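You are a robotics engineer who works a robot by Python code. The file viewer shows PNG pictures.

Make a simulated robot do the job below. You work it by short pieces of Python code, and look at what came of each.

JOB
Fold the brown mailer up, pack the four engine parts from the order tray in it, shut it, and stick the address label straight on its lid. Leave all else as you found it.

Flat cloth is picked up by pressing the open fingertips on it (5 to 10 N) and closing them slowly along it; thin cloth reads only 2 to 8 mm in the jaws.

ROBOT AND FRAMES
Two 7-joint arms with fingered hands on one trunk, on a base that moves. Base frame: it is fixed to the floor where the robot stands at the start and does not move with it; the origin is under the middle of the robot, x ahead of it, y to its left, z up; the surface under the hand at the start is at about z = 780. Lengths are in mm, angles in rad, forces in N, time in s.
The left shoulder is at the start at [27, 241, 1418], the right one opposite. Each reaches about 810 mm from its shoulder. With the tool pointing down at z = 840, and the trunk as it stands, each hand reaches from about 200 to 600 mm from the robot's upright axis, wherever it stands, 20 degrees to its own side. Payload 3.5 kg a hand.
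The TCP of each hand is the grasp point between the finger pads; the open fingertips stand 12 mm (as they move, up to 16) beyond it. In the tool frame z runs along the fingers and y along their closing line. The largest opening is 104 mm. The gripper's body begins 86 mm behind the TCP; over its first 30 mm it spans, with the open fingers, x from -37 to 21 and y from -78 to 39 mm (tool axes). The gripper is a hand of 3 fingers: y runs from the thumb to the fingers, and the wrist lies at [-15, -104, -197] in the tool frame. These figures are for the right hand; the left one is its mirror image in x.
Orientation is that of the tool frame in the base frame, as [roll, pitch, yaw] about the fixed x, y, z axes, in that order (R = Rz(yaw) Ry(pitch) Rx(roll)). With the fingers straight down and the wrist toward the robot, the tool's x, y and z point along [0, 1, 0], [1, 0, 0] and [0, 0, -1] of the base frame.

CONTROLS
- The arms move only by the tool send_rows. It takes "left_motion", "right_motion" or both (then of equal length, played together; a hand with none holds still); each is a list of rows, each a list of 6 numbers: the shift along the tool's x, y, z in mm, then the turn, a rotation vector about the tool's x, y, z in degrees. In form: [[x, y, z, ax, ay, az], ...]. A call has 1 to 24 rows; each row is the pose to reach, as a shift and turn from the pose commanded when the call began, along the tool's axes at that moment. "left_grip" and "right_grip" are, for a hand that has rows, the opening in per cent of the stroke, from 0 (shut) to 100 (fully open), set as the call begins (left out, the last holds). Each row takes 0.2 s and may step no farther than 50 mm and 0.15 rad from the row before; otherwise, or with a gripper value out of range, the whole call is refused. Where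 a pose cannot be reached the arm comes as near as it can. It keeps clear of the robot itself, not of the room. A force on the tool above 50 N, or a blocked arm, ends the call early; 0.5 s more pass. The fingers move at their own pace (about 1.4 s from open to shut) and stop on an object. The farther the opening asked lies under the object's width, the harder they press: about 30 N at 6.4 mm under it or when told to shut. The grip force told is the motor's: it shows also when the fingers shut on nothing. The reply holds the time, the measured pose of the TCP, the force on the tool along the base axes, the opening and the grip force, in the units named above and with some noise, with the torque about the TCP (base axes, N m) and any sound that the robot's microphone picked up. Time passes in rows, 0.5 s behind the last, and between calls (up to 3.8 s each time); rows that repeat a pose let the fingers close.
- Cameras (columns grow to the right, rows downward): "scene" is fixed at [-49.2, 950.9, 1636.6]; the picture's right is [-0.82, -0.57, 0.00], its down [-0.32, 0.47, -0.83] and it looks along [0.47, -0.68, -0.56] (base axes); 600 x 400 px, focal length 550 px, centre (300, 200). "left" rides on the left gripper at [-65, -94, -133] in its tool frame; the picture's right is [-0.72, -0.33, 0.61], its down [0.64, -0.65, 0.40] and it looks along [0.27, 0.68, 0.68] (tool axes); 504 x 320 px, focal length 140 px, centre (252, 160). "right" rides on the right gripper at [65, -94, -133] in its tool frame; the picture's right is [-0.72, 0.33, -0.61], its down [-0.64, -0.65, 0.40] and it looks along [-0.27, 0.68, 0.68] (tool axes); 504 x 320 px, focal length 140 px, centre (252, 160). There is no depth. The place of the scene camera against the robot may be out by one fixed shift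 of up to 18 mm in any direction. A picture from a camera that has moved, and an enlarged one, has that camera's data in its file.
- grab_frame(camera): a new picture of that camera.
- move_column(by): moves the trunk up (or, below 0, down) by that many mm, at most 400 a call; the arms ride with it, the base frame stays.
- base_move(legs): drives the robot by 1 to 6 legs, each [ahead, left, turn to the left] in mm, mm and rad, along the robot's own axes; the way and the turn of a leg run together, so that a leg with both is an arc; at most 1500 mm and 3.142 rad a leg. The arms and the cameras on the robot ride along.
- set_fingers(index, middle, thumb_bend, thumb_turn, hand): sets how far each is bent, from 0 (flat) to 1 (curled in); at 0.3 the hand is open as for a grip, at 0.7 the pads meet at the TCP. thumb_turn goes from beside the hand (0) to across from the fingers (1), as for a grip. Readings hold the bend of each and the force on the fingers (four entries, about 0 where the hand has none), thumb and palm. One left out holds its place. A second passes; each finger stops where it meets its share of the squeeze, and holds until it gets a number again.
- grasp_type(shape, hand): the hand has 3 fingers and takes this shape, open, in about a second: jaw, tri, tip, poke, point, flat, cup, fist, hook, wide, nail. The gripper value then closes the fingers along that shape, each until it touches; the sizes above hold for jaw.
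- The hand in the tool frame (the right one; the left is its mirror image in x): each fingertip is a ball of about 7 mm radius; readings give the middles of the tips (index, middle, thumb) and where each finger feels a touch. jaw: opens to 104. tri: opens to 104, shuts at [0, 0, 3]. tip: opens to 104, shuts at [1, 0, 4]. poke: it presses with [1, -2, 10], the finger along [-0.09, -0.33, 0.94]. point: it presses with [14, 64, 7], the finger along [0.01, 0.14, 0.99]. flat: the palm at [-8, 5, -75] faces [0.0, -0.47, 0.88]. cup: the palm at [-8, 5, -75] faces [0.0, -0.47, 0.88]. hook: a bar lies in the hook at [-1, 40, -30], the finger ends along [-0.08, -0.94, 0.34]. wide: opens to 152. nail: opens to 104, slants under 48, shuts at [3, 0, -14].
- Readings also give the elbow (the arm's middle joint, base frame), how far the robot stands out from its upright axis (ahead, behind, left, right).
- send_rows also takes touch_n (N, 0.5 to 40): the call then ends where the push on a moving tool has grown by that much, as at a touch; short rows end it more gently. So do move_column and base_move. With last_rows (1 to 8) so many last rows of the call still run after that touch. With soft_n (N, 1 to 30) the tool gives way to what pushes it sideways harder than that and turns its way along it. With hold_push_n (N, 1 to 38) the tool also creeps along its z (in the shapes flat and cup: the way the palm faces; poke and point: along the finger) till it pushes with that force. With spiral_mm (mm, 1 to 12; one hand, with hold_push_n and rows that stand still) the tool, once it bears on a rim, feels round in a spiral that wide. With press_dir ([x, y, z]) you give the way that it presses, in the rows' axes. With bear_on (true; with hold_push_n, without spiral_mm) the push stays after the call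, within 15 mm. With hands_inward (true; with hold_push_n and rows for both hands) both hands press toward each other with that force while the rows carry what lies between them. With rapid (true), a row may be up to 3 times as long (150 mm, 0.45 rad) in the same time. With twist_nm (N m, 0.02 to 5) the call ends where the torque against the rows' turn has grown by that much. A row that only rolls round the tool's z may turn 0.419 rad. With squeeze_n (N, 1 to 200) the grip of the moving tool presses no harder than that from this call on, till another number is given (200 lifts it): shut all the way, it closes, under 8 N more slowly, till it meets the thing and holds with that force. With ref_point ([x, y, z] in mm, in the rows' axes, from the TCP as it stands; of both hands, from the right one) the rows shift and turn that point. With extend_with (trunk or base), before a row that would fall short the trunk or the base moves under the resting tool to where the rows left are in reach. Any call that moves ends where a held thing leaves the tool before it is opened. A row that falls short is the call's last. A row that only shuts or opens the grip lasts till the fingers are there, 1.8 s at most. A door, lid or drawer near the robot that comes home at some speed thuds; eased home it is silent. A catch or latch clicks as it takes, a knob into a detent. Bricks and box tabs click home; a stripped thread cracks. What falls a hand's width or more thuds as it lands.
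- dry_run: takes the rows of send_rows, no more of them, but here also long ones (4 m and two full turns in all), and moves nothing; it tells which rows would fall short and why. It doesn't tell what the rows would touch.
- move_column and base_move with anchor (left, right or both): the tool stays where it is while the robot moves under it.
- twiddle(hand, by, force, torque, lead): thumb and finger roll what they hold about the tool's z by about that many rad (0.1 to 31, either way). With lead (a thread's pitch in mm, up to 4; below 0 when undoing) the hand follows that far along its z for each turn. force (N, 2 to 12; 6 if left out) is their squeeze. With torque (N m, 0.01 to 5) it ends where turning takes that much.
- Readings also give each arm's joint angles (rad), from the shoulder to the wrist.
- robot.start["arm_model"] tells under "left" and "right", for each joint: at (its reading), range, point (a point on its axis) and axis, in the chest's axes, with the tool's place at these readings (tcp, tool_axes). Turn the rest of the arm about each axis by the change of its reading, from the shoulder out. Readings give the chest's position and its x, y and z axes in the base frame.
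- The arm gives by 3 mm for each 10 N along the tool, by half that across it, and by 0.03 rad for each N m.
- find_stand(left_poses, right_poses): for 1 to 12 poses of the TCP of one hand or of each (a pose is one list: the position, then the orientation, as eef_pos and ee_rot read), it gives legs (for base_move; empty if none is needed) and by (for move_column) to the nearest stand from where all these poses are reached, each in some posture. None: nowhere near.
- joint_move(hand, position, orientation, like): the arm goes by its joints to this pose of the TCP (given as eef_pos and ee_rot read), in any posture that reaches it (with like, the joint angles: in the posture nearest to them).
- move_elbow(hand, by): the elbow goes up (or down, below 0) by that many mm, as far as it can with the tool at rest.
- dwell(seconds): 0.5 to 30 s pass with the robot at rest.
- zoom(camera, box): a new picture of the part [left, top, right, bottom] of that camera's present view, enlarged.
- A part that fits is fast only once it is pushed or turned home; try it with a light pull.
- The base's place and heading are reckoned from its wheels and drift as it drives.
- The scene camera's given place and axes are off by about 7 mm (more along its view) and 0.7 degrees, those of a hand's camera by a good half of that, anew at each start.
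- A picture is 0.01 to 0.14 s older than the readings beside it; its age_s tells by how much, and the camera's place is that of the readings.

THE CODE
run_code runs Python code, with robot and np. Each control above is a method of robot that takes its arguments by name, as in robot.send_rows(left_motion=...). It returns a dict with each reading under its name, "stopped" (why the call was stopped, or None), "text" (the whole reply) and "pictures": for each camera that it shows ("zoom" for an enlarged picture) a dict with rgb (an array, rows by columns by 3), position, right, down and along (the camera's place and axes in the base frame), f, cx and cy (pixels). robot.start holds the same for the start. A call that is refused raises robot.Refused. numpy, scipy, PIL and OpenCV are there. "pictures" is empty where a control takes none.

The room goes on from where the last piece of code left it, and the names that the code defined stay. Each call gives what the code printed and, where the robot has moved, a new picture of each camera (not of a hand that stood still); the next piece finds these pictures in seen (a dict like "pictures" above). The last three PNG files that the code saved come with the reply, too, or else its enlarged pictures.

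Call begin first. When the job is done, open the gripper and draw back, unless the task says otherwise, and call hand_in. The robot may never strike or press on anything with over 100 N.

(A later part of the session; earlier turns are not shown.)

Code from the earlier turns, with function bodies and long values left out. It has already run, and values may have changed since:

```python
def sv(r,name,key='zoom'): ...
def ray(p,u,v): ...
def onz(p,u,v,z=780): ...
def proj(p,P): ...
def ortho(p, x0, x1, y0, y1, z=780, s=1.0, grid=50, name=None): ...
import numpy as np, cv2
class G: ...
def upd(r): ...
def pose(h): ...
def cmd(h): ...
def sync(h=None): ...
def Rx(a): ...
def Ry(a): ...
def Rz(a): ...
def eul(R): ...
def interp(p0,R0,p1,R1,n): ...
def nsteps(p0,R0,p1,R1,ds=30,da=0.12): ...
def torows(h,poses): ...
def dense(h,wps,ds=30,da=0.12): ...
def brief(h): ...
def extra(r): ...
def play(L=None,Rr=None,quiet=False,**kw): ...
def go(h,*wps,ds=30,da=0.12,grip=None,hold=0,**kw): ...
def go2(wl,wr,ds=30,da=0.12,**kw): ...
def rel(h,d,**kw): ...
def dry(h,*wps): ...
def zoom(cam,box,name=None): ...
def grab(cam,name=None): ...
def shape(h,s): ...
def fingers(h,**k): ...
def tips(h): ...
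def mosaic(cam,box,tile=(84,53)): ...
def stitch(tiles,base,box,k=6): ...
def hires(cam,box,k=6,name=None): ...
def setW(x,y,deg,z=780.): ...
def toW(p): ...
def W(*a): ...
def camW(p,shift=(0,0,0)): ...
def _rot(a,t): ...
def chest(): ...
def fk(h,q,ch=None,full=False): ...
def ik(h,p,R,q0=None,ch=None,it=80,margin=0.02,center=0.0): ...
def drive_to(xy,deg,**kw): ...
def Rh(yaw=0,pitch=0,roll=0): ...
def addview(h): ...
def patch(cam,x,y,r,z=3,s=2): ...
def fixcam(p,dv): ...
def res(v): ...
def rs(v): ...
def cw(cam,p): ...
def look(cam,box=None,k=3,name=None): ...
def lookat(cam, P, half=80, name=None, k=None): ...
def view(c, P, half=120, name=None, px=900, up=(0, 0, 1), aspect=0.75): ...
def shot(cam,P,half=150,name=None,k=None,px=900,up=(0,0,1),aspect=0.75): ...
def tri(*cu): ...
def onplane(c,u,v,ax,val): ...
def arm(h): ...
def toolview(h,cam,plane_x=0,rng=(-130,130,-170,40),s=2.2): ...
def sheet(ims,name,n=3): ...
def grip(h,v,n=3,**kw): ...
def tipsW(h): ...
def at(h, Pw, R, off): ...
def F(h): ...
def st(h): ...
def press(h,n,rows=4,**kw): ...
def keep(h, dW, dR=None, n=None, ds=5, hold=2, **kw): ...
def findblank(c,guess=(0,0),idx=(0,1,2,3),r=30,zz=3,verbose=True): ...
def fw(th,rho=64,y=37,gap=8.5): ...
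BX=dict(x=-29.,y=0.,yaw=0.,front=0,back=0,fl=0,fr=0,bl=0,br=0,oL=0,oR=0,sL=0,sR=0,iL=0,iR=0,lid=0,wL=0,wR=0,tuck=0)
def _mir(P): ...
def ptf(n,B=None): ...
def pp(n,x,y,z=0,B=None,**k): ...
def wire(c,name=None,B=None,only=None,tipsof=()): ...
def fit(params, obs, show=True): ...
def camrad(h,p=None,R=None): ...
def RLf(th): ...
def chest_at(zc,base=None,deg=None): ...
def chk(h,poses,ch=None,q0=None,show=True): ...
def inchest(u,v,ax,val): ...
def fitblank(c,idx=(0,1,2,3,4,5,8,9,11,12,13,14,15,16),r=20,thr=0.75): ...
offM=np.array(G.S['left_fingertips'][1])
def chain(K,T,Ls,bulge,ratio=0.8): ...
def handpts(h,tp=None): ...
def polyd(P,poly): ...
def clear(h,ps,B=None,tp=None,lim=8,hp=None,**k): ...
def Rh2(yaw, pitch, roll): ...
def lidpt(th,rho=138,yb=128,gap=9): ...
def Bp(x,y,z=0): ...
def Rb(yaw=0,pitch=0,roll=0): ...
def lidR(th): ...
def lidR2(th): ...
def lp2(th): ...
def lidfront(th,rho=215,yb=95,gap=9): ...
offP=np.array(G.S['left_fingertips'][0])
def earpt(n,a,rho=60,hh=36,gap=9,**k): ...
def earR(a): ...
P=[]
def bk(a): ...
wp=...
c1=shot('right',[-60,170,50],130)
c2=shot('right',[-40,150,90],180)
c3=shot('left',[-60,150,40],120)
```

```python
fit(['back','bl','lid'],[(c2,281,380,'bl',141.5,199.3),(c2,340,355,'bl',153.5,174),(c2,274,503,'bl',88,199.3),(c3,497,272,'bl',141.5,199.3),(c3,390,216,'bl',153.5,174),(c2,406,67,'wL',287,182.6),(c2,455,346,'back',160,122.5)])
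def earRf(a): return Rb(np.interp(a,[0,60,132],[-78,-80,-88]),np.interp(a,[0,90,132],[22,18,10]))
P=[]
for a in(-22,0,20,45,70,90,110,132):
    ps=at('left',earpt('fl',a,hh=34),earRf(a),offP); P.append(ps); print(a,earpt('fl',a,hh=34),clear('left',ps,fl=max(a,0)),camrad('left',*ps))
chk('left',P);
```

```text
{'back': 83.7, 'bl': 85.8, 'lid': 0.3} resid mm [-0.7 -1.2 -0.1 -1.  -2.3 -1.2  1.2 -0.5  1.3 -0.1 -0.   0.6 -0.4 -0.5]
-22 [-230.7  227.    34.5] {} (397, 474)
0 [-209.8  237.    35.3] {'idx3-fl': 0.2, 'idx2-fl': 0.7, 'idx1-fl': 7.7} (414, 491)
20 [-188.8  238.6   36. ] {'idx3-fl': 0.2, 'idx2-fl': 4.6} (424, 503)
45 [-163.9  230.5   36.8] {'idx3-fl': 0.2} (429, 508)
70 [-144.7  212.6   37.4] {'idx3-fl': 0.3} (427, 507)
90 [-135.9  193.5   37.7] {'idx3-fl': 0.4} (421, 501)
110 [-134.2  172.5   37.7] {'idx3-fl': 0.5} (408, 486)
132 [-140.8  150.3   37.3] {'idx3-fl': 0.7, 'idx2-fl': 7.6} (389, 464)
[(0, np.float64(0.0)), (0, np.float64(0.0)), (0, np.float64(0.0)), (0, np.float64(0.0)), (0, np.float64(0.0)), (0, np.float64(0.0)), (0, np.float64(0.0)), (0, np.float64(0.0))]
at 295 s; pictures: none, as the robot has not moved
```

```python
wp=[at('left',Bp(-20,215,70),earRf(0),offP),at('left',Bp(-60,225,100),earRf(0),offP),at('left',Bp(-118,205,100),earRf(0),offP),at('left',earpt('fl',-24,hh=34),earRf(0),offP)]
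for w in dense('left',wp):
    c=clear('left',w,lim=5)
    if c: print(c)
go('left',*wp,ds=20,quiet=True); st('left'); arm('left')
for aa in([-5,12,30,45],[60,75,90],[105,120,134]):
    go('left',*[at('left',earpt('fl',a,hh=34,front=90),earRf(a),offP) for a in aa],ds=6,hold=2,quiet=True); st('left')
c1=shot('right',[-140,170,50],130); wire(c1,'z1.png',B=dict(BX,front=90,fl=134))
go('left',*[at('left',earpt('fl',a,hh=34),earRf(a),offP) for a in (115,98,80)],at('left',Bp(-20,200,60),earRf(80),offP),ds=8,hold=3,quiet=True); st('left')
BX.update(fl=88)
c2=shot('right',[-110,170,50],130); wire(c2,'z2.png')
c3=shot('left',[-110,170,40],120); wire(c3,'z3.png');
```

```text
left tipsW [[-233.1, 225.8, 33.8], [-236.9, 315.9, 59.8], [-249.3, 262.9, 46.5]] F [ 0.2  0.5 -1. ] ff [0.0, 0.0, 0.0, 0.0, 0.1, 0.0]
left q [-0.66, 0.88, 0.11, 1.96, 1.96, -0.9, -1.71] elbowW [-517.8  494.1  286.5] wristW [-275.4  453.2  152.7]
left tipsW [[-160.0, 233.2, 33.1], [-161.6, 321.3, 63.4], [-175.3, 269.2, 48.0]] F [-0.8  1.3 -0.7] ff [1.0, 0.1, 0.0, 0.1, 0.0, 0.0]
left tipsW [[-131.8, 194.4, 34.4], [-127.0, 282.1, 66.5], [-144.4, 231.5, 49.9]] F [-0.2  0.3 -1. ] ff [0.8, 0.0, 0.0, 0.0, 0.0, 0.0]
left tipsW [[-142.2, 147.0, 35.0], [-129.8, 230.1, 78.4], [-151.3, 183.7, 55.3]] F [ 1.6  1.3 -0.5] ff [1.0, 0.1, 0.1, 0.1, 0.0, 0.0]
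left tipsW [[-143.3, 263.6, 58.4], [-139.8, 352.2, 90.8], [-156.2, 301.2, 74.0]] F [-0.3  0.7 -0.1] ff [0.0, 0.0, 0.0, 0.0, 0.1, 0.0]
at 312 s; pictures: scene, left, z1.png, z2.png, z3.png
```

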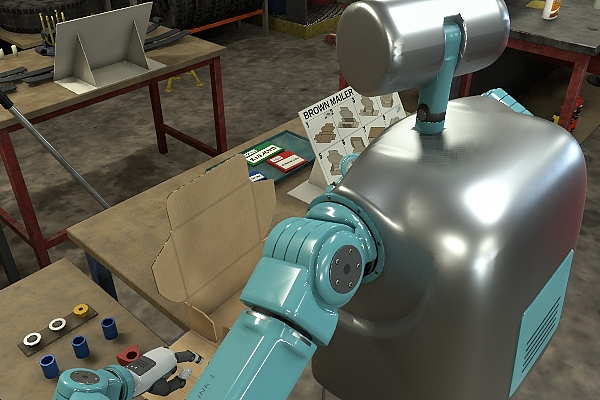

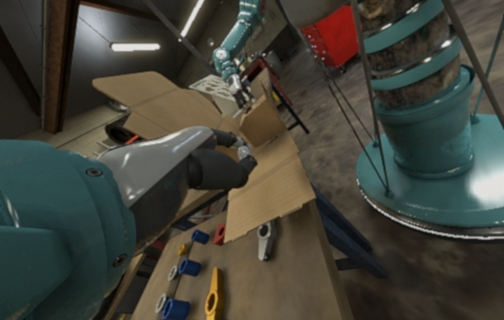

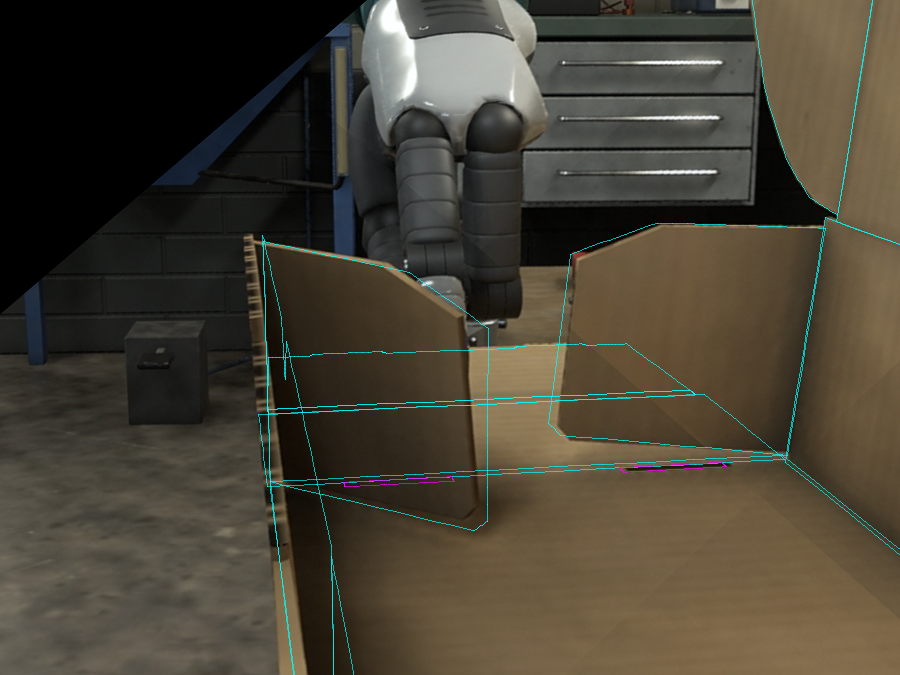

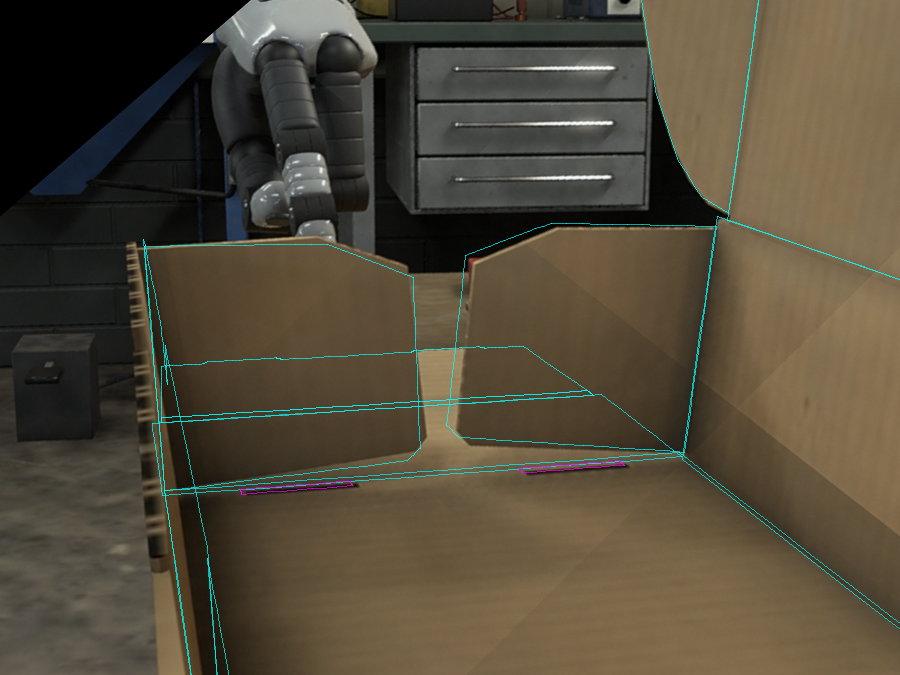

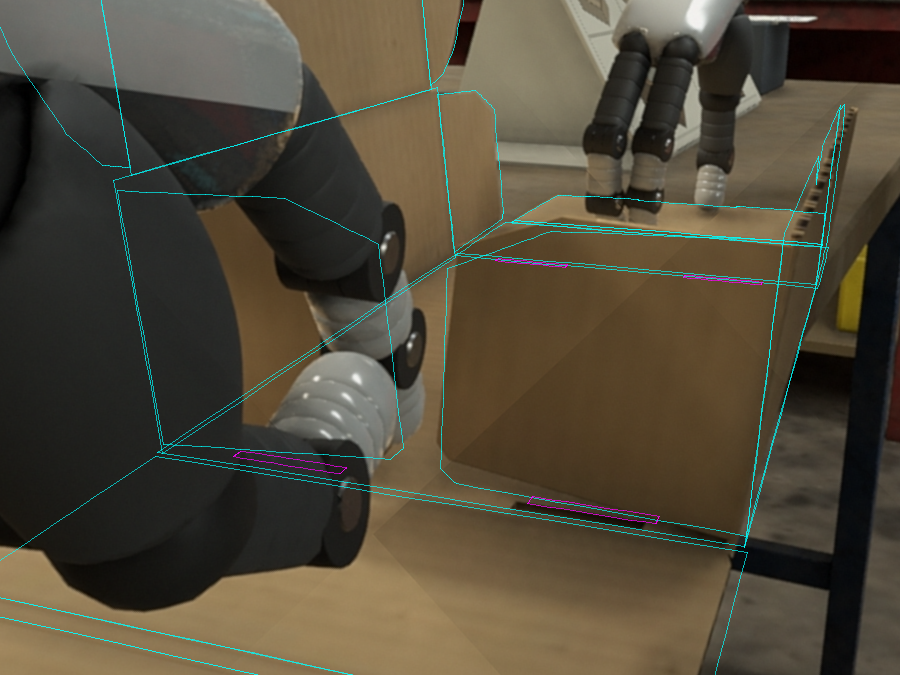

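```python
BX.update(front=85,back=85,fl=89,bl=89,lid=0)
go('left',at('left',Bp(-20,290,90),Rb(-70,20),offP),quiet=True)
sync(); rel('right',[0,0,28],ds=10,quiet=True)
go('right',(W(Bp(-3,-130,40)),Rb(78)),(W(Bp(-3,-38,40)),Rb(78)),(W(Bp(-3,-38,22)),Rb(78)),quiet=True)
go('right',(W(Bp(-3,-38,8)),Rb(78)),ds=4,touch_n=3,quiet=True); st('right'); print(clear('right',pose('right'),lim=20))
shape('left','flat'); fingers('left',index=0.0,middle=0.0)
tl=np.array(G.S['left_fingertips']); off2=(tl[0]+tl[1])/2
def sidept(s,th,a,rho=62,xb=-10,gap=9):
    g=1 if s=='L' else -1
    return pp('i'+s,xb,g*(206.5+rho),-gap,**{'o'+s:th,'s'+s:a/2,'i'+s:a/2})
def sideR(th,a): return Rb(-66,np.interp(th+a,[0,90,190],[33,25,-5]))
P=[]
for th,a in[(-2,0),(20,0),(45,0),(70,0),(90,0),(90,30),(90,60),(90,100)]:
    ps=at('left',sidept('L',th,a),sideR(th,a),off2); P.append(ps); k=dict(oL=th,sL=a/2,iL=a/2)
    print(th,a,sidept('L',th,a),clear('left',ps,**k),{n:v for n,v in clear('right',pose('right'),lim=15,**k).items() if 'iL' in n})
chk('left',P);
```

```text
!short right 10.6 0.012
right tipsW [[-101.1, 75.8, 11.1], [-83.8, 72.7, 10.3], [-105.1, -18.1, 10.7]] F [-0.3  0.7  1.2] ff [0.0, 1.2, 0.0, 0.0, 0.0, 0.1]
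{'mid3-base': -0.0, 'th3-base': 0.6, 'idx3-base': 0.9, 'mid3-table': 3.1, 'th3-table': 3.7, 'idx3-table': 4.0, 'mid2-base': 13.4, 'mid2-table': 16.5, 'idx2-base': 17.7}
left flat [[-11.7, 93.6, -21.4], [11.4, 99.2, -11.8], [-41.9, 55.8, -47.0]] [0.03, 0.05, 0.34, 0.24] 
left [[-12.0, 95.5, -23.3], [10.5, 106.8, -19.1], [-40.6, 56.6, -47.7]] [0.0, 0.0, 0.32, 0.0] [0.0, 0.1, 0.0, 0.0, 0.0, 0.0] 
-2 0 [-137.7  331.5  -12.4] {'mid2-iL': -5.8, 'mid3-iL': -5.3, 'idx2-iL': -2.6, 'idx3-iL': -1.6} {}
20 0 [-137.2  326.4   42.2] {'mid3-iL': -0.8, 'mid2-iL': -0.0, 'idx3-iL': 1.8, 'idx2-iL': 3.8} {}
45 0 [-134.1  296.5   96.7] {'mid3-iL': -0.7, 'idx3-iL': 1.8, 'mid2-iL': 6.3} {}
70 0 [-128.8  246.5  133.4] {'mid3-iL': -0.6, 'idx3-iL': 1.6} {}
90 0 [-123.7  198.2  145.1] {'mid3-iL': -0.4, 'idx3-iL': 1.4} {}
90 30 [-120.3  166.1  141.5] {'mid3-iL': -0.5, 'idx3-iL': 1.5} {}
90 60 [-117.6  139.9  122.6] {'mid3-iL': -1.1, 'idx3-iL': 2.1} {}
90 100 [-116.   125.2   82.7] {'mid3-iL': -2.0, 'idx3-iL': 3.0} {}
[(0, np.float64(0.0)), (0, np.float64(0.0)), (0, np.float64(0.0)), (0, np.float64(0.0)), (0, np.float64(0.0)), (0, np.float64(0.0)), (0, np.float64(0.0)), (0, np.float64(0.0))]
at 321 s; pictures: scene, right, left
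```

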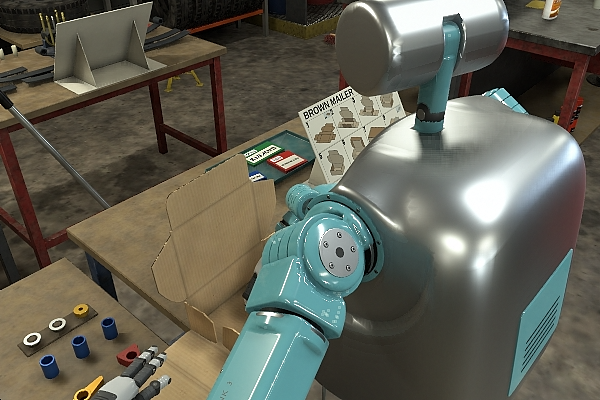

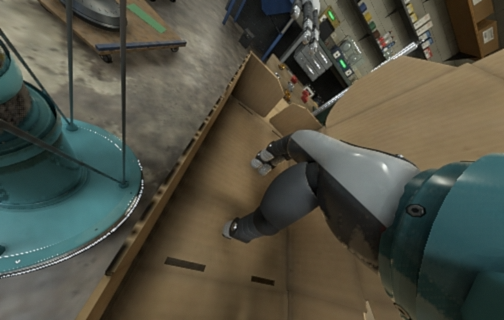

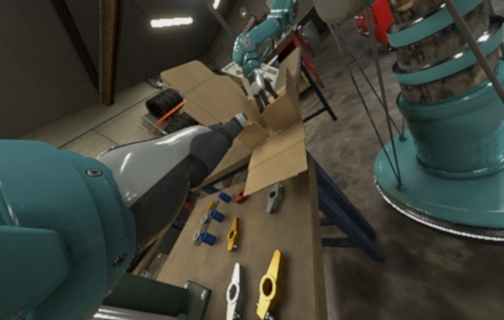

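```python
press('right',18,rows=10,bear_on=True,quiet=True); st('right')
go('left',at('left',Bp(-10,312,50),sideR(0,0),off2),at('left',Bp(-10,312,-15),sideR(0,0),off2),ds=15,quiet=True); st('left')
go('left',at('left',Bp(-10,270,-15),sideR(0,0),off2),ds=8,quiet=True); st('left')
for tt in([5,15,28],[42,55,62]):
    go('left',*[at('left',sidept('L',t,0),sideR(t,0),off2) for t in tt],ds=8,hold=2,quiet=True); st('left')
c2=shot('right',[-110,200,70],170); wire(c2,'z2.png',B=dict(BX,oL=58,sL=4,iL=4))
c3=shot('scene',[-90,220,70],150); wire(c3,'z3.png',B=dict(BX,oL=58,sL=4,iL=4));
```

```text
right tipsW [[-102.3, 78.4, 11.2], [-84.9, 75.5, 10.3], [-106.2, -15.5, 9.7]] F [-2.6 -3.9 18. ] ff [0.0, 11.0, 0.1, 0.0, 7.5, 0.0]
  !short left 4.4 0.003
left tipsW [[-155.2, 376.4, -18.4], [-129.5, 377.2, -18.0], [-202.7, 401.5, -21.2]] F [ 1.1 -0.1 -0.6] ff [0.0, 0.0, 0.0, 0.0, 0.1, 0.0]
left tipsW [[-149.6, 333.7, -11.9], [-124.0, 334.5, -11.5], [-197.1, 358.7, -14.7]] F [ 0.3 -0.2  0.5] ff [0.0, 0.1, 0.0, 0.0, 0.0, 0.0]
left tipsW [[-148.3, 318.4, 60.4], [-124.1, 320.6, 59.7], [-197.2, 343.5, 60.9]] F [ 0.   1.4 -0.7] ff [0.4, 0.7, 0.1, 0.0, 0.1, 0.0]
left tipsW [[-143.4, 260.4, 137.7], [-119.2, 264.0, 126.8], [-191.0, 288.3, 128.1]] F [ 0.5  0.5 -0.3] ff [0.8, 0.0, 0.1, 0.0, 0.1, 0.0]
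at 337 s; pictures: scene, right, left, z2.png, z3.png
```

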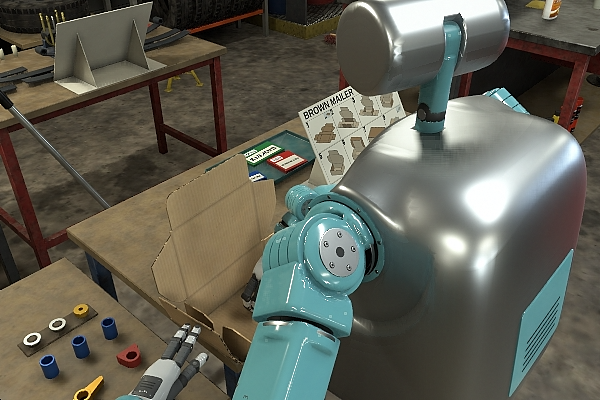

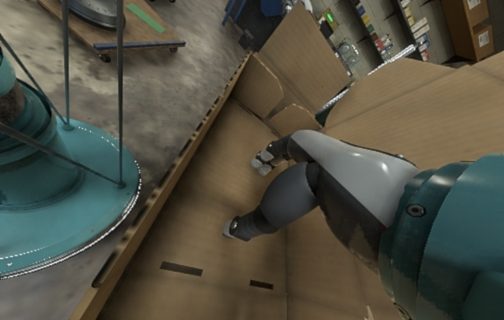

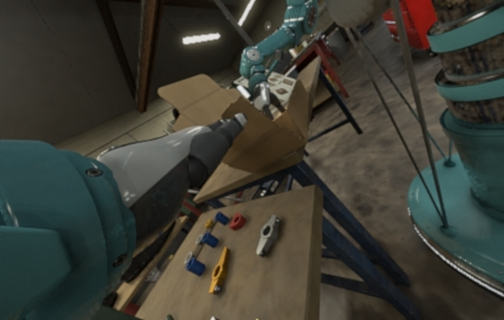

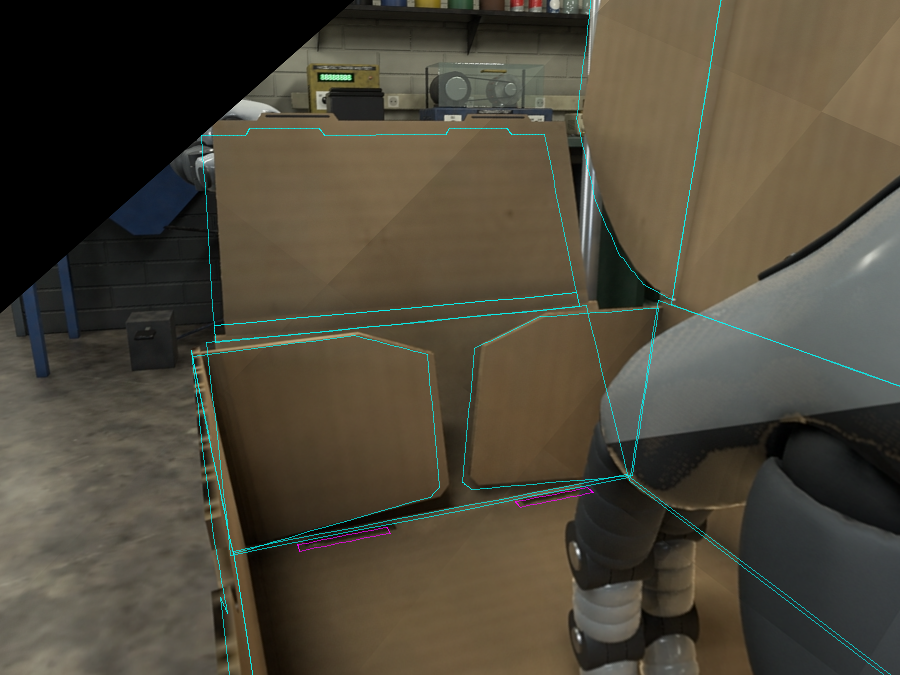

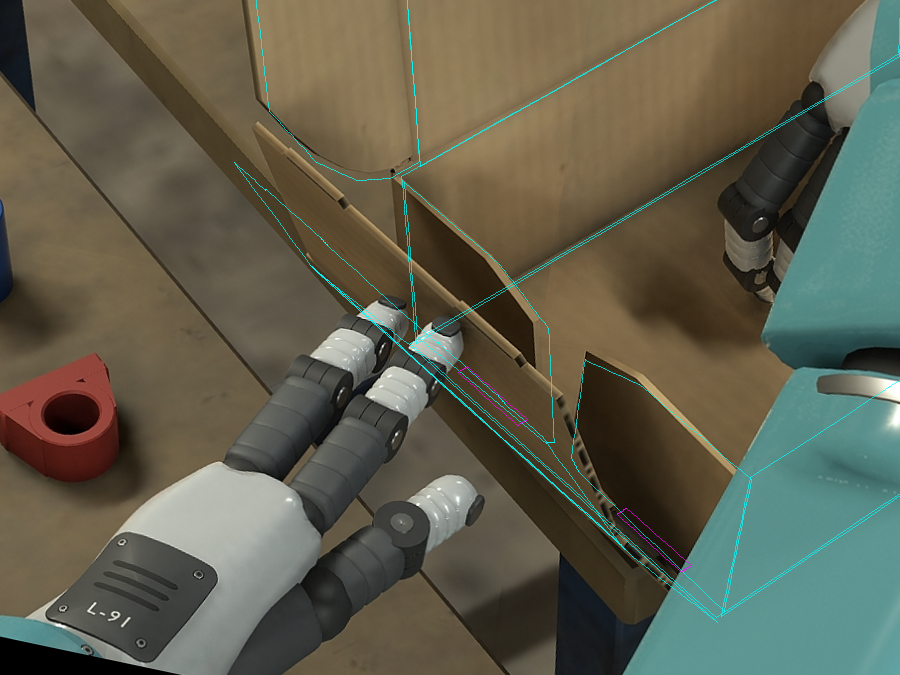

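```python
for tt in([(70,0),(80,0)],[(90,0),(90,15)],[(90,30),(90,45)]):
    go('left',*[at('left',sidept('L',t,a),sideR(t,a),off2) for t,a in tt],ds=6,hold=2,quiet=True,touch_n=6); st('left')
st('right')
B=dict(BX,oL=90,sL=22,iL=22)
c2=shot('right',[-110,170,70],150); wire(c2,'z2.png',B=B)
c3=shot('scene',[-90,190,70],130); wire(c3,'z3.png',B=B)
c1=shot('left',[-150,180,70],130); wire(c1,'z1.png',B=B);
```

```text
left tipsW [[-139.8, 221.1, 138.5], [-112.2, 219.9, 152.4], [-187.0, 246.2, 142.5]] F [-0.3  0.5 -0.9] ff [0.0, 0.5, 0.0, 0.0, 0.0, 0.0]
left tipsW [[-133.6, 183.2, 148.6], [-109.5, 181.6, 148.2], [-181.5, 207.4, 155.6]] F [ 0.6  1.7 -0.9] ff [0.0, 0.9, 0.0, 0.0, 0.0, 0.0]
left tipsW [[-131.3, 150.5, 140.4], [-100.3, 152.2, 141.0], [-177.7, 174.3, 153.1]] F [0.  1.4 1.8] ff [1.4, 0.4, 0.0, 0.1, 0.1, 0.1]
right tipsW [[-100.4, 80.0, 10.5], [-83.1, 77.3, 9.0], [-104.0, -14.5, 8.8]] F [-0.7 -1.5 18.4] ff [0.0, 11.3, 0.0, 0.0, 7.8, 0.0]
at 345 s; pictures: scene, left, z2.png, z3.png, z1.png
```

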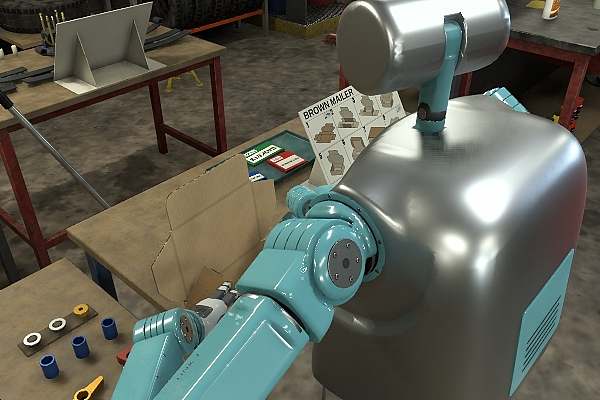

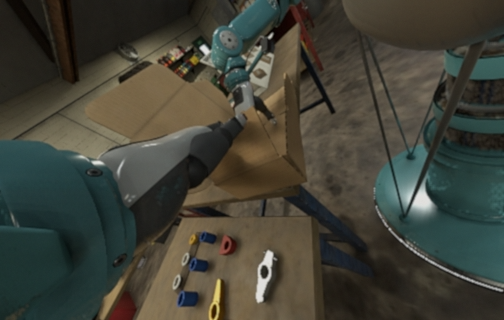

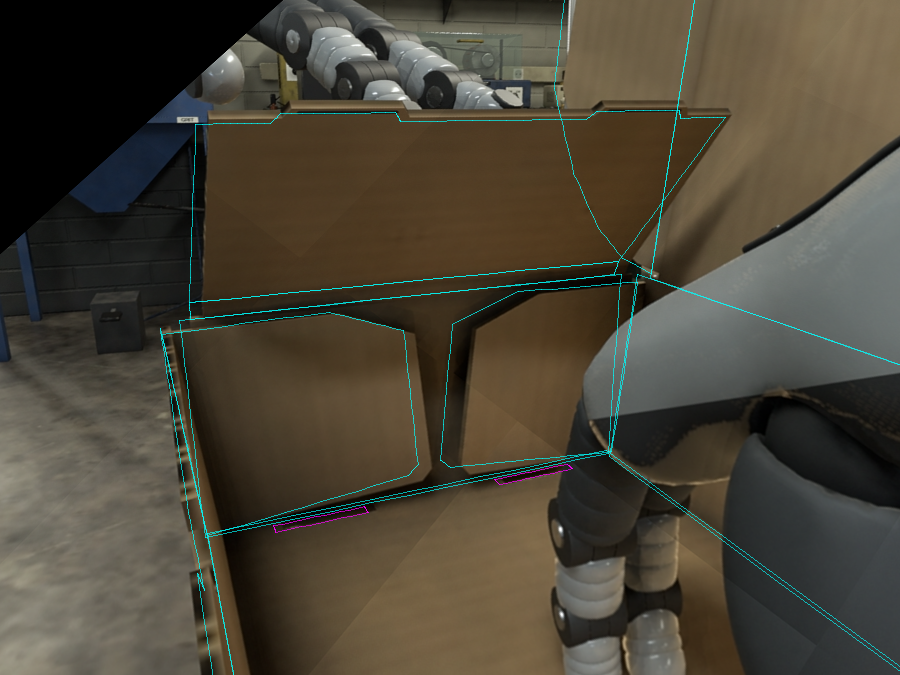

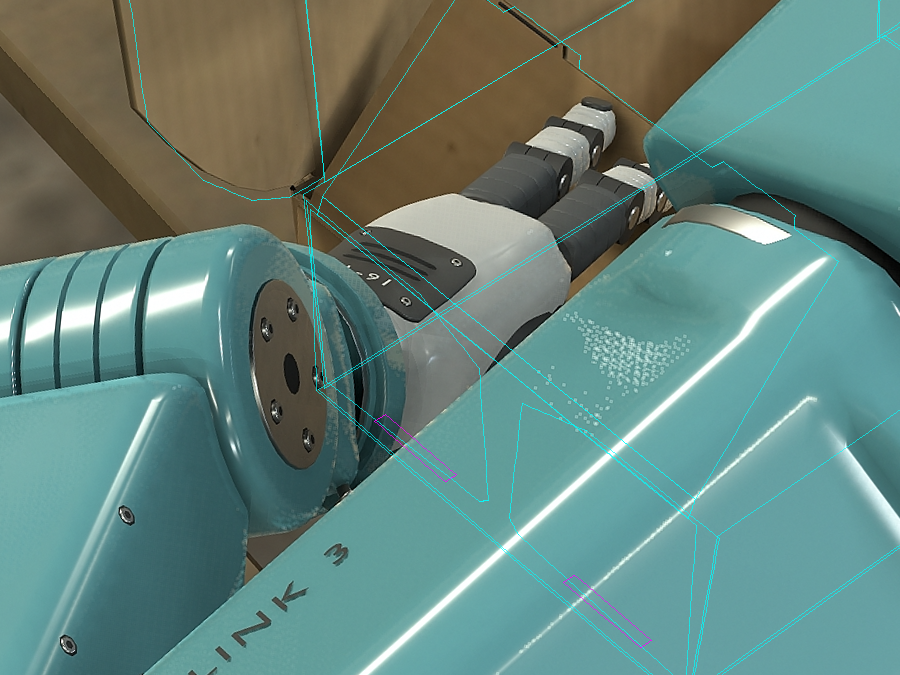

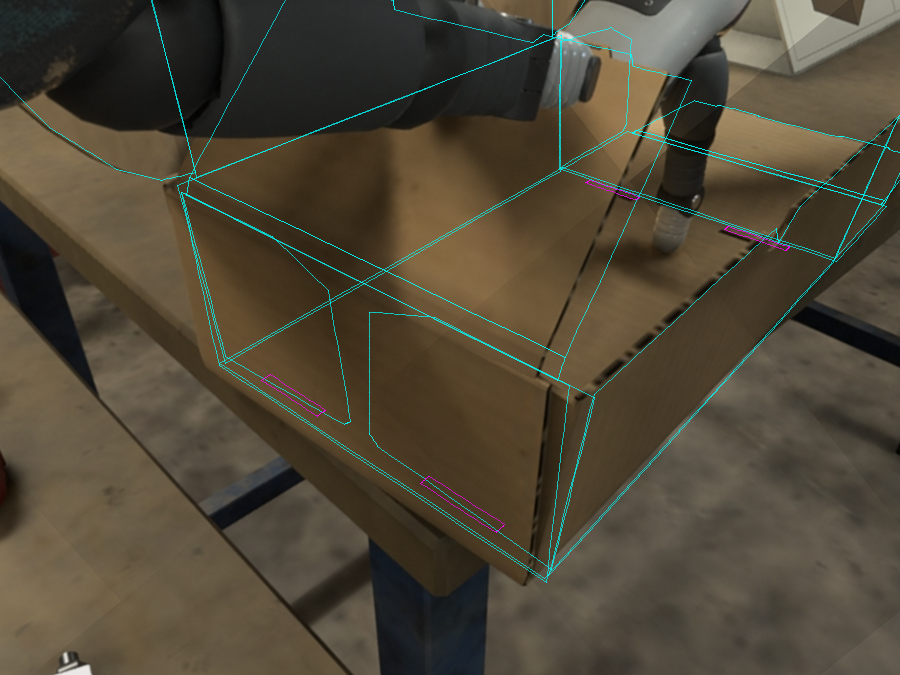

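```python
BX['x']+=2.5; BX['y']+=2.5
for tt in([(90,60),(90,75)],[(90,90),(90,105)]):
    go('left',*[at('left',sidept('L',t,a),sideR(t,a),off2) for t,a in tt],ds=6,hold=2,quiet=True,touch_n=6); st('left')
B=dict(BX,oL=90,sL=52,iL=52)
c2=shot('right',[-110,170,70],150); wire(c2,'z2.png',B=B)
c1=shot('left',[-150,180,60],130); wire(c1,'z1.png',B=B);
```

```text
left tipsW [[-124.7, 132.4, 115.4], [-104.3, 139.5, 102.4], [-169.9, 153.5, 136.5]] F [1.7 0.5 2.8] ff [0.0, 2.5, 0.0, 0.0, 0.0, 0.1]
left tipsW [[-125.1, 126.2, 83.8], [-92.4, 131.2, 82.4], [-168.7, 144.7, 110.7]] F [-1.1 -0.4  0.3] ff [0.0, 1.2, 0.1, 0.0, 0.0, 0.0]
at 348 s; pictures: scene, left, z2.png, z1.png
```

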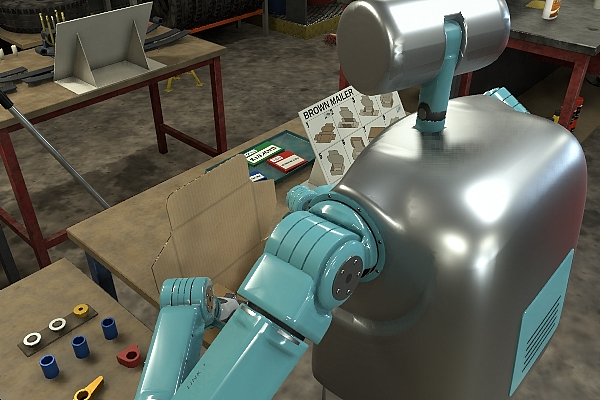

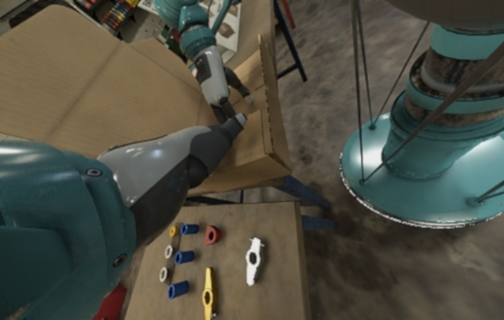

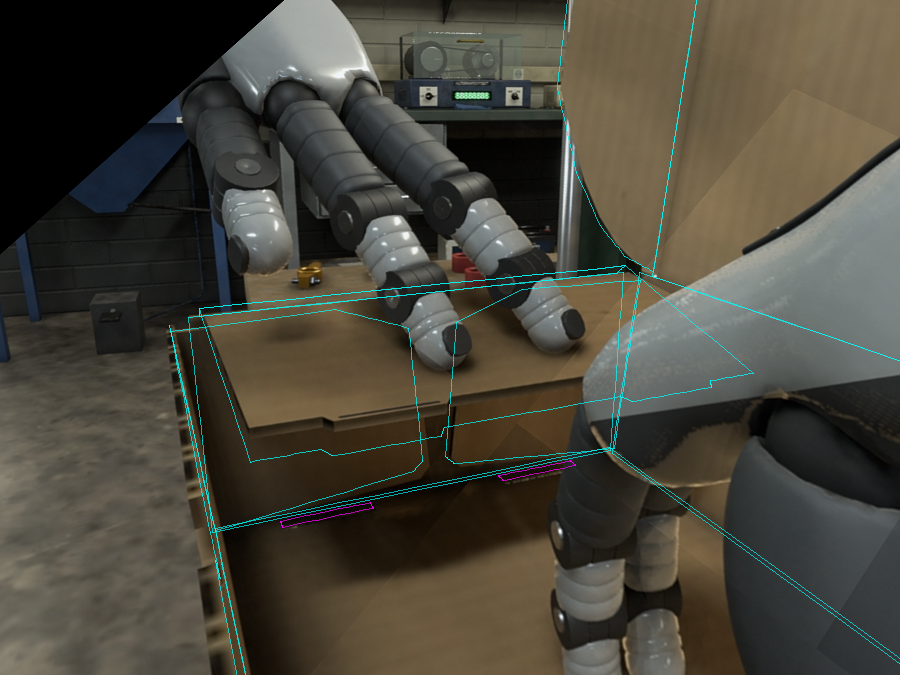

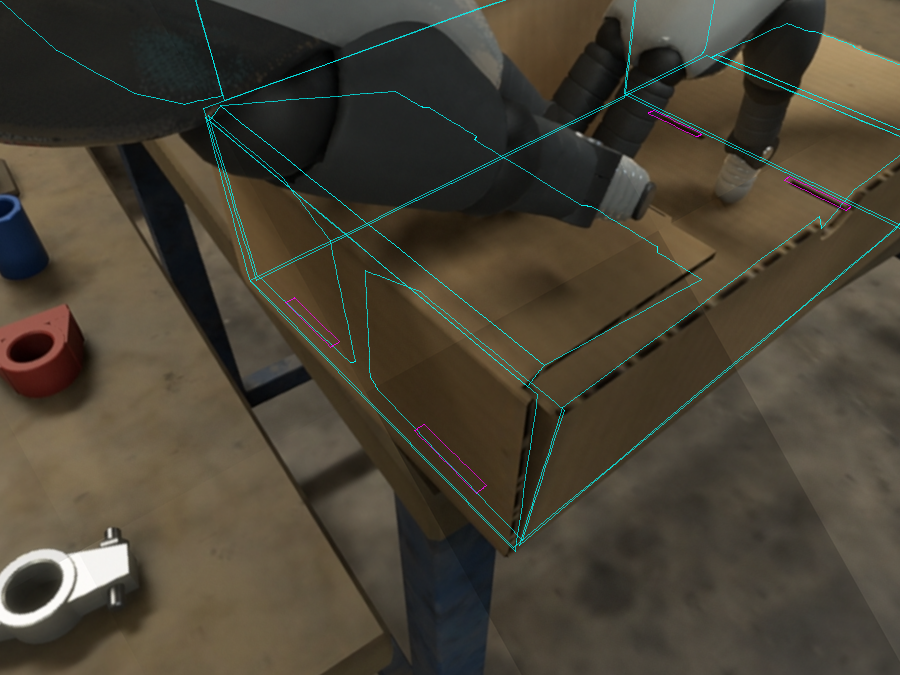

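```python
go('left',*[at('left',sidept('L',t,a),sideR(t,a),off2) for t,a in[(90,80),(90,55),(90,30),(85,5),(68,0),(55,0)]],ds=10,quiet=True); st('left')
go('left',at('left',Bp(0,235,170),Rb(-85,10),off2),quiet=True)
c2=shot('right',[-110,200,70],150); c3=shot('scene',[-90,200,70],130)
shape('left','jaw'); JT={}
for g in(100,80,60,45,30,15,0):
    grip('left',g,n=2,quiet=True,squeeze_n=8); JT[g]=np.array(G.S['left_fingertips']); print(g,G.S['left_width'],JT[g].tolist())
grip('left',100,n=2,quiet=True)
B=dict(BX,oL=60,sL=25,iL=25); wire(c2,'z2.png',B=B); wire(c3,'z3.png',B=B);
```

```text
left tipsW [[-142.5, 280.1, 112.0], [-117.0, 282.2, 111.8], [-190.4, 305.9, 114.7]] F [-0.8 -0.1 -0.5] ff [0.0, 0.1, 0.0, 0.0, 0.0, 0.1]
left jaw [[-5.8, 60.7, 2.6], [10.9, 60.7, 4.6], [-9.9, -50.6, 4.1]] [0.29, 0.29, 0.32, 0.89] 
100 95.6 [[-6.7, 59.1, 3.3], [10.5, 58.7, 3.9], [0.1, -59.3, 1.5]]
80 84.8 [[-6.5, 48.9, 3.6], [10.9, 48.1, 4.5], [0.1, -48.6, 3.2]]
60 63.9 [[-5.7, 38.0, 4.4], [11.3, 38.3, 4.0], [0.0, -38.7, 2.7]]
45 47.9 [[-6.0, 30.0, 3.8], [10.9, 28.8, 4.1], [0.5, -31.4, 2.8]]
30 32.1 [[-6.2, 21.4, 4.1], [11.4, 23.3, 3.9], [0.9, -23.2, 2.5]]
15 14.7 [[-5.9, 15.6, 3.9], [11.0, 14.2, 4.6], [0.3, -15.8, 3.2]]
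0 0.2 [[-5.9, 3.9, 4.8], [11.3, 4.6, 2.9], [1.0, -3.6, 1.9]]
at 371 s; pictures: scene, left, z2.png, z3.png
```

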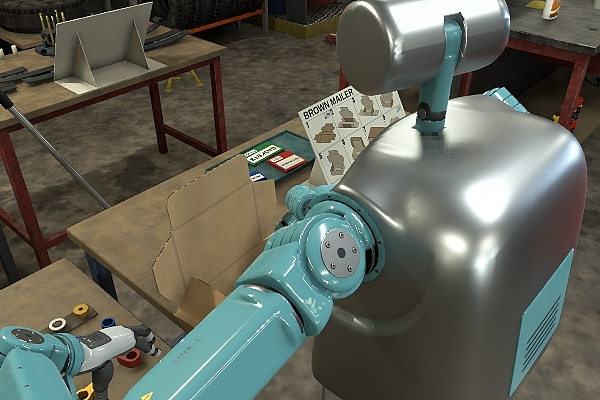

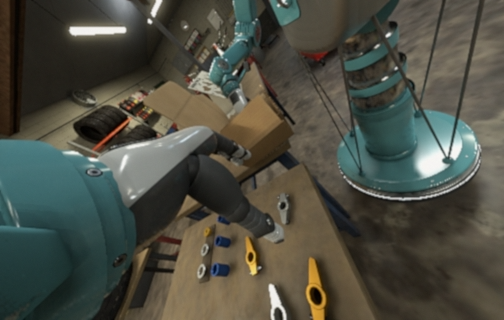

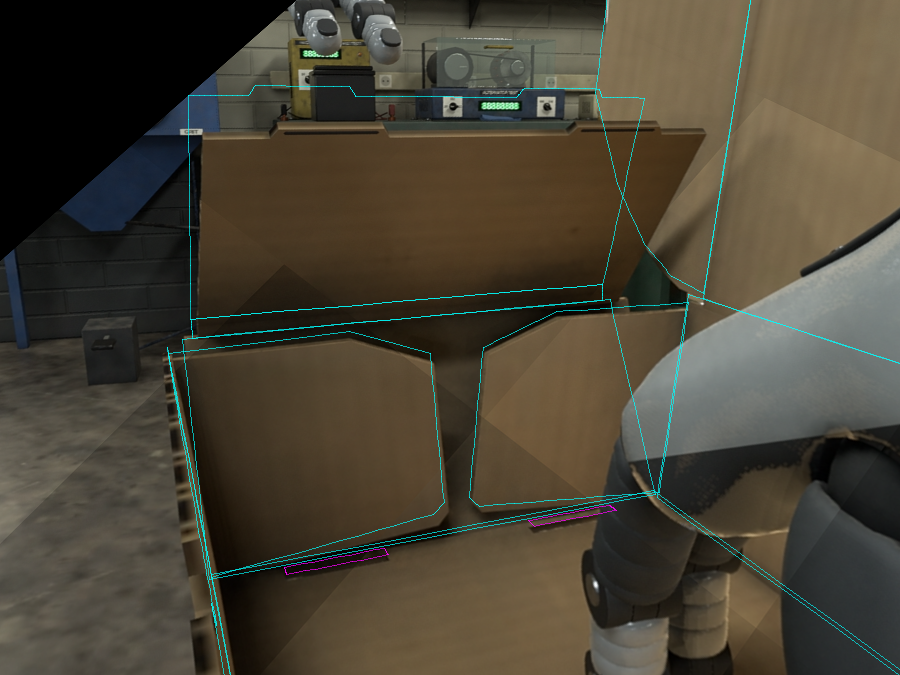

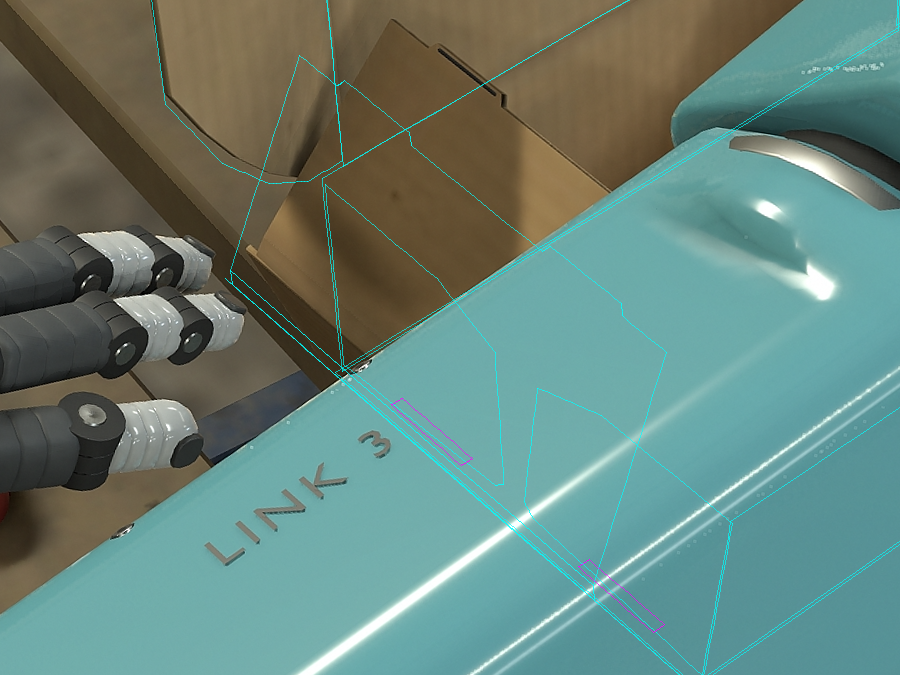

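```python
BX.update(oL=66,sL=45,iL=27)
fit(['oL','sL','iL'],[(c2,705,131,'iL',75.7,285.5),(c2,202,135,'iL',-75.7,285.5),(c3,392,20,'iL',75.7,285.5),(c3,249,247,'oL',82.3,203.3)])
pr=look('right',[140,40,330,300],k=4); fitblank(pr,idx=(0,1,2,3),r=8)
def pinchpose(h,f,t,xb=0,yawoff=0):
    # f,t: (|y|,z) of the finger tips and thumb tip in box coordinates
    g=1 if h=='left' else -1
    d=np.hypot(f[0]-t[0],f[1]-t[1]); pit=np.degrees(np.arctan2(f[1]-t[1],t[0]-f[0]))
    R=Rb(-90*g+yawoff,pit+1.2*60/d); mid=Bp(xb,g*(f[0]+t[0])/2,(f[1]+t[1])/2)
    return at(h,mid,R,[0,0,3.3]),float(np.clip((d-14)/1.04,0,100))
def jawtips(h,g):
    y=7+0.52*g; m=-1 if h=='left' else 1
    return np.array([[6*m,y,4],[-11*m,y,4],[0,-y,2.7]])
def fpt(a,rho=52): 
    t=np.radians(a); return (121.8-rho*np.sin(t)+(9+3*a/180)*np.cos(t),80+rho*np.cos(t)+9*np.sin(t))
seq=[((140,135),(192,79),(66,72)),((126,120),(178,66),(66,72)),((100,111),(152,62),(78,78)),((72,96),(135,62),(90,84)),(fpt(100),(134.5,57),(90,100)),(fpt(115),(134.5,51),(90,115)),(fpt(130),(134.5,46),(90,130)),(fpt(150),(134.5,39),(90,150)),(fpt(165),(134.5,33),(90,165)),(fpt(180),(134.5,29),(90,180))]
P=[]
for f,t,(th,a) in seq:
    ps,g=pinchpose('left',f,t); P.append(ps); print(np.round(f),t,round(g),clear('left',ps,tp=jawtips('left',g),oL=th,sL=a/2,iL=a/2,lim=6))
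chk('left',P);
```

```text
{'oL': 68.4, 'sL': 19.7, 'iL': 43.4} resid mm [ 0.4 -0.9 -0.2 -0.5  0.9  2.   1.1  1.1]
too few [] []
[140 135] (192, 79) 60 {}
[126 120] (178, 66) 59 {'mid3-iL': 1.6, 'idx3-iL': 2.0}
[100 111] (152, 62) 55 {'idx3-iL': 0.6, 'mid3-iL': 0.9, 'th3-oL': 5.3}
[72 96] (135, 62) 55 {'idx3-iL': -2.4, 'mid3-iL': -2.1, 'th3-oL': 1.5}
[69. 80.] (134.5, 57) 53 {'idx3-iL': -3.8, 'mid3-iL': -3.5, 'th3-oL': 1.0, 'th3-bl': 5.7, 'th3-fl': 5.7}
[70. 66.] (134.5, 51) 50 {'idx3-iL': -3.1, 'mid3-iL': -2.9, 'th3-oL': 1.0, 'th3-bl': 5.4, 'th3-fl': 5.4}
[75. 53.] (134.5, 46) 44 {'mid3-iL': -2.5, 'idx3-iL': -2.3, 'th3-oL': 1.0, 'th3-bl': 5.2, 'th3-fl': 5.2, 'th2-oL': 5.7}
[86. 39.] (134.5, 39) 33 {'idx3-iL': -0.9, 'mid3-iL': -0.9, 'th3-oL': 1.0, 'th2-oL': 4.6, 'th3-bl': 4.8, 'th3-fl': 4.8}
[97. 32.] (134.5, 33) 23 {'idx3-iL': -0.2, 'mid3-iL': -0.2, 'th3-oL': 1.0, 'th2-oL': 4.3, 'th3-bl': 4.6, 'th3-fl': 4.6}
[110.  28.] (134.5, 29) 10 {'idx3-iL': 0.3, 'mid3-iL': 0.3, 'th3-oL': 1.0, 'th2-oL': 2.4, 'th3-bl': 4.4, 'th3-fl': 4.4, 'mid3-bl': 4.6, 'idx3-fl': 4.7, 'th1-oL': 5.2, 'th1-sL': 5.2, 'th2-fl': 5.5}
[(0, np.float64(0.0)), (0, np.float64(0.0)), (0, np.float64(0.0)), (0, np.float64(0.0)), (0, np.float64(0.0)), (0, np.float64(0.0)), (0, np.float64(0.0)), (0, np.float64(0.0)), (0, np.float64(0.0)), (0, np.float64(0.0))]
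at 376 s; pictures: 1053_zoom.png, 1054_zoom.png, 1055_zoom.png
```

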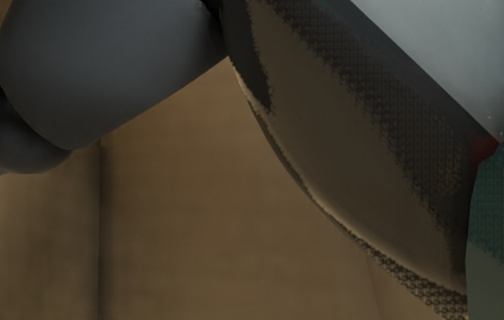

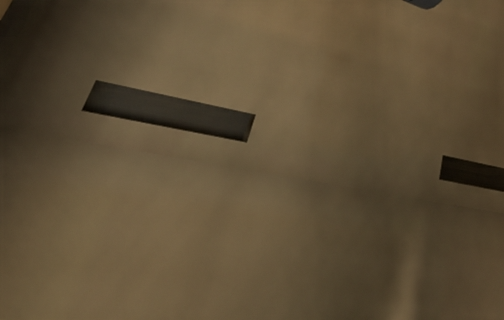

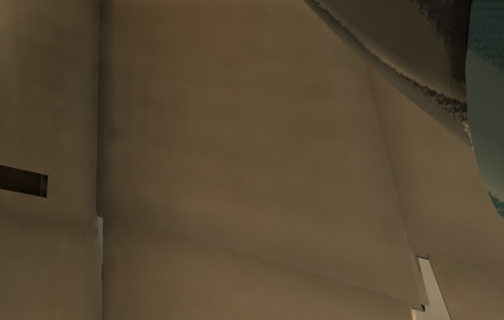

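```python
BX['y']-=1.5
def runpinch(h,A,Bq,step=6,maxF=14,xb=0,log=True):
    (f0,t0),(f1,t1)=A[:2],Bq[:2]; f0,t0,f1,t1=map(np.array,(f0,t0,f1,t1))
    d0,d1=np.linalg.norm(f0-t0),np.linalg.norm(f1-t1)
    n=max(1,int(round(abs(d1-d0)/step)))
    for i in range(1,n+1):
        ps,g=pinchpose(h,f0+(f1-f0)*i/n,t0+(t1-t0)*i/n,xb)
        kw={} if abs(g-G.lastg)<3.2 else dict(grip=g)
        if kw: G.lastg=g
        r=go(h,ps,ds=5,da=0.06,quiet=True,squeeze_n=20,**kw); e=extra(r)
        if 'sound' in e or 'click' in e or r['stopped']: print(e)
        if np.linalg.norm(F(h))>maxF: print('high force'); st(h); return False
    if log:
        T=np.array([toB(p) for p in tipsW(h)]); print('f',np.round(f1),'tipsB',np.round(T,0).tolist(),'F',F(h),'ff',G.S[h+'_finger forces'],'w',G.S[h+'_width'])
    return True
def toB(p): return (np.array(p)-[BX['x'],BX['y'],0])@Rz(BX['yaw'])
ps,g=pinchpose('left',(150,165),(202,109)); go('left',ps,grip=60,quiet=True); G.lastg=60
ps,g=pinchpose('left',*seq[0][:2]); go('left',ps,ds=10,quiet=True); arm('left')
for A,Bq in zip(seq[:7],seq[1:8]):
    if not runpinch('left',A,Bq): break
B=dict(BX,oL=90,sL=75,iL=75)
c2=shot('right',[-110,170,50],120); wire(c2,'z2.png',B=B)
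c1=shot('left',[-130,180,50],110); wire(c1,'z1.png',B=B);
```

```text
left q [0.06, 0.89, -0.29, 1.62, 2.41, -1.23, -1.79] elbowW [-387.5  489.5  244.8] wristW [-123.2  450.8  161. ]
f [126 120] tipsB [[-7.0, 126.0, 123.0], [10.0, 125.0, 122.0], [-1.0, 178.0, 66.0]] F [0.9 0.1 0.8] ff [0.0, 0.5, 0.1, 0.0, 0.0, 0.0] w 62.8
f [100 111] tipsB [[-4.0, 99.0, 112.0], [12.0, 99.0, 113.0], [2.0, 152.0, 63.0]] F [-0.2 -0.2  0.5] ff [0.0, 0.5, 0.0, 0.0, 0.1, 0.0] w 57.0
f [72 96] tipsB [[-6.0, 73.0, 93.0], [10.0, 73.0, 93.0], [-0.0, 137.0, 60.0]] F [ 0.9 -1.   0.9] ff [0.1, 0.9, 0.0, 0.1, 0.0, 0.0] w 57.0
  !short left 3.8 0.004
f [69. 80.] tipsB [[-7.0, 69.0, 76.0], [9.0, 69.0, 77.0], [-1.0, 137.0, 53.0]] F [-0.3 -0.2  0.9] ff [0.0, 1.7, 0.0, 0.0, 0.0, 0.0] w 56.4
f [70. 66.] tipsB [[-5.0, 73.0, 69.0], [11.0, 70.0, 70.0], [1.0, 134.0, 54.0]] F [-1.   2.1  3.4] ff [1.0, 1.2, 0.0, 0.1, 4.2, 0.0] w 49.3
f [75. 53.] tipsB [[-6.0, 78.0, 56.0], [12.0, 75.0, 55.0], [-0.0, 134.0, 48.0]] F [-1.1  1.8  4.7] ff [1.3, 1.3, 0.1, 0.0, 3.8, 0.0] w 45.2
f [86. 39.] tipsB [[-4.0, 92.0, 43.0], [13.0, 91.0, 44.0], [1.0, 135.0, 43.0]] F [-1.3  4.5  5.7] ff [2.0, 0.4, 0.0, 0.1, 6.1, 0.1] w 32.6
at 391 s; pictures: scene, left, z2.png, z1.png
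```

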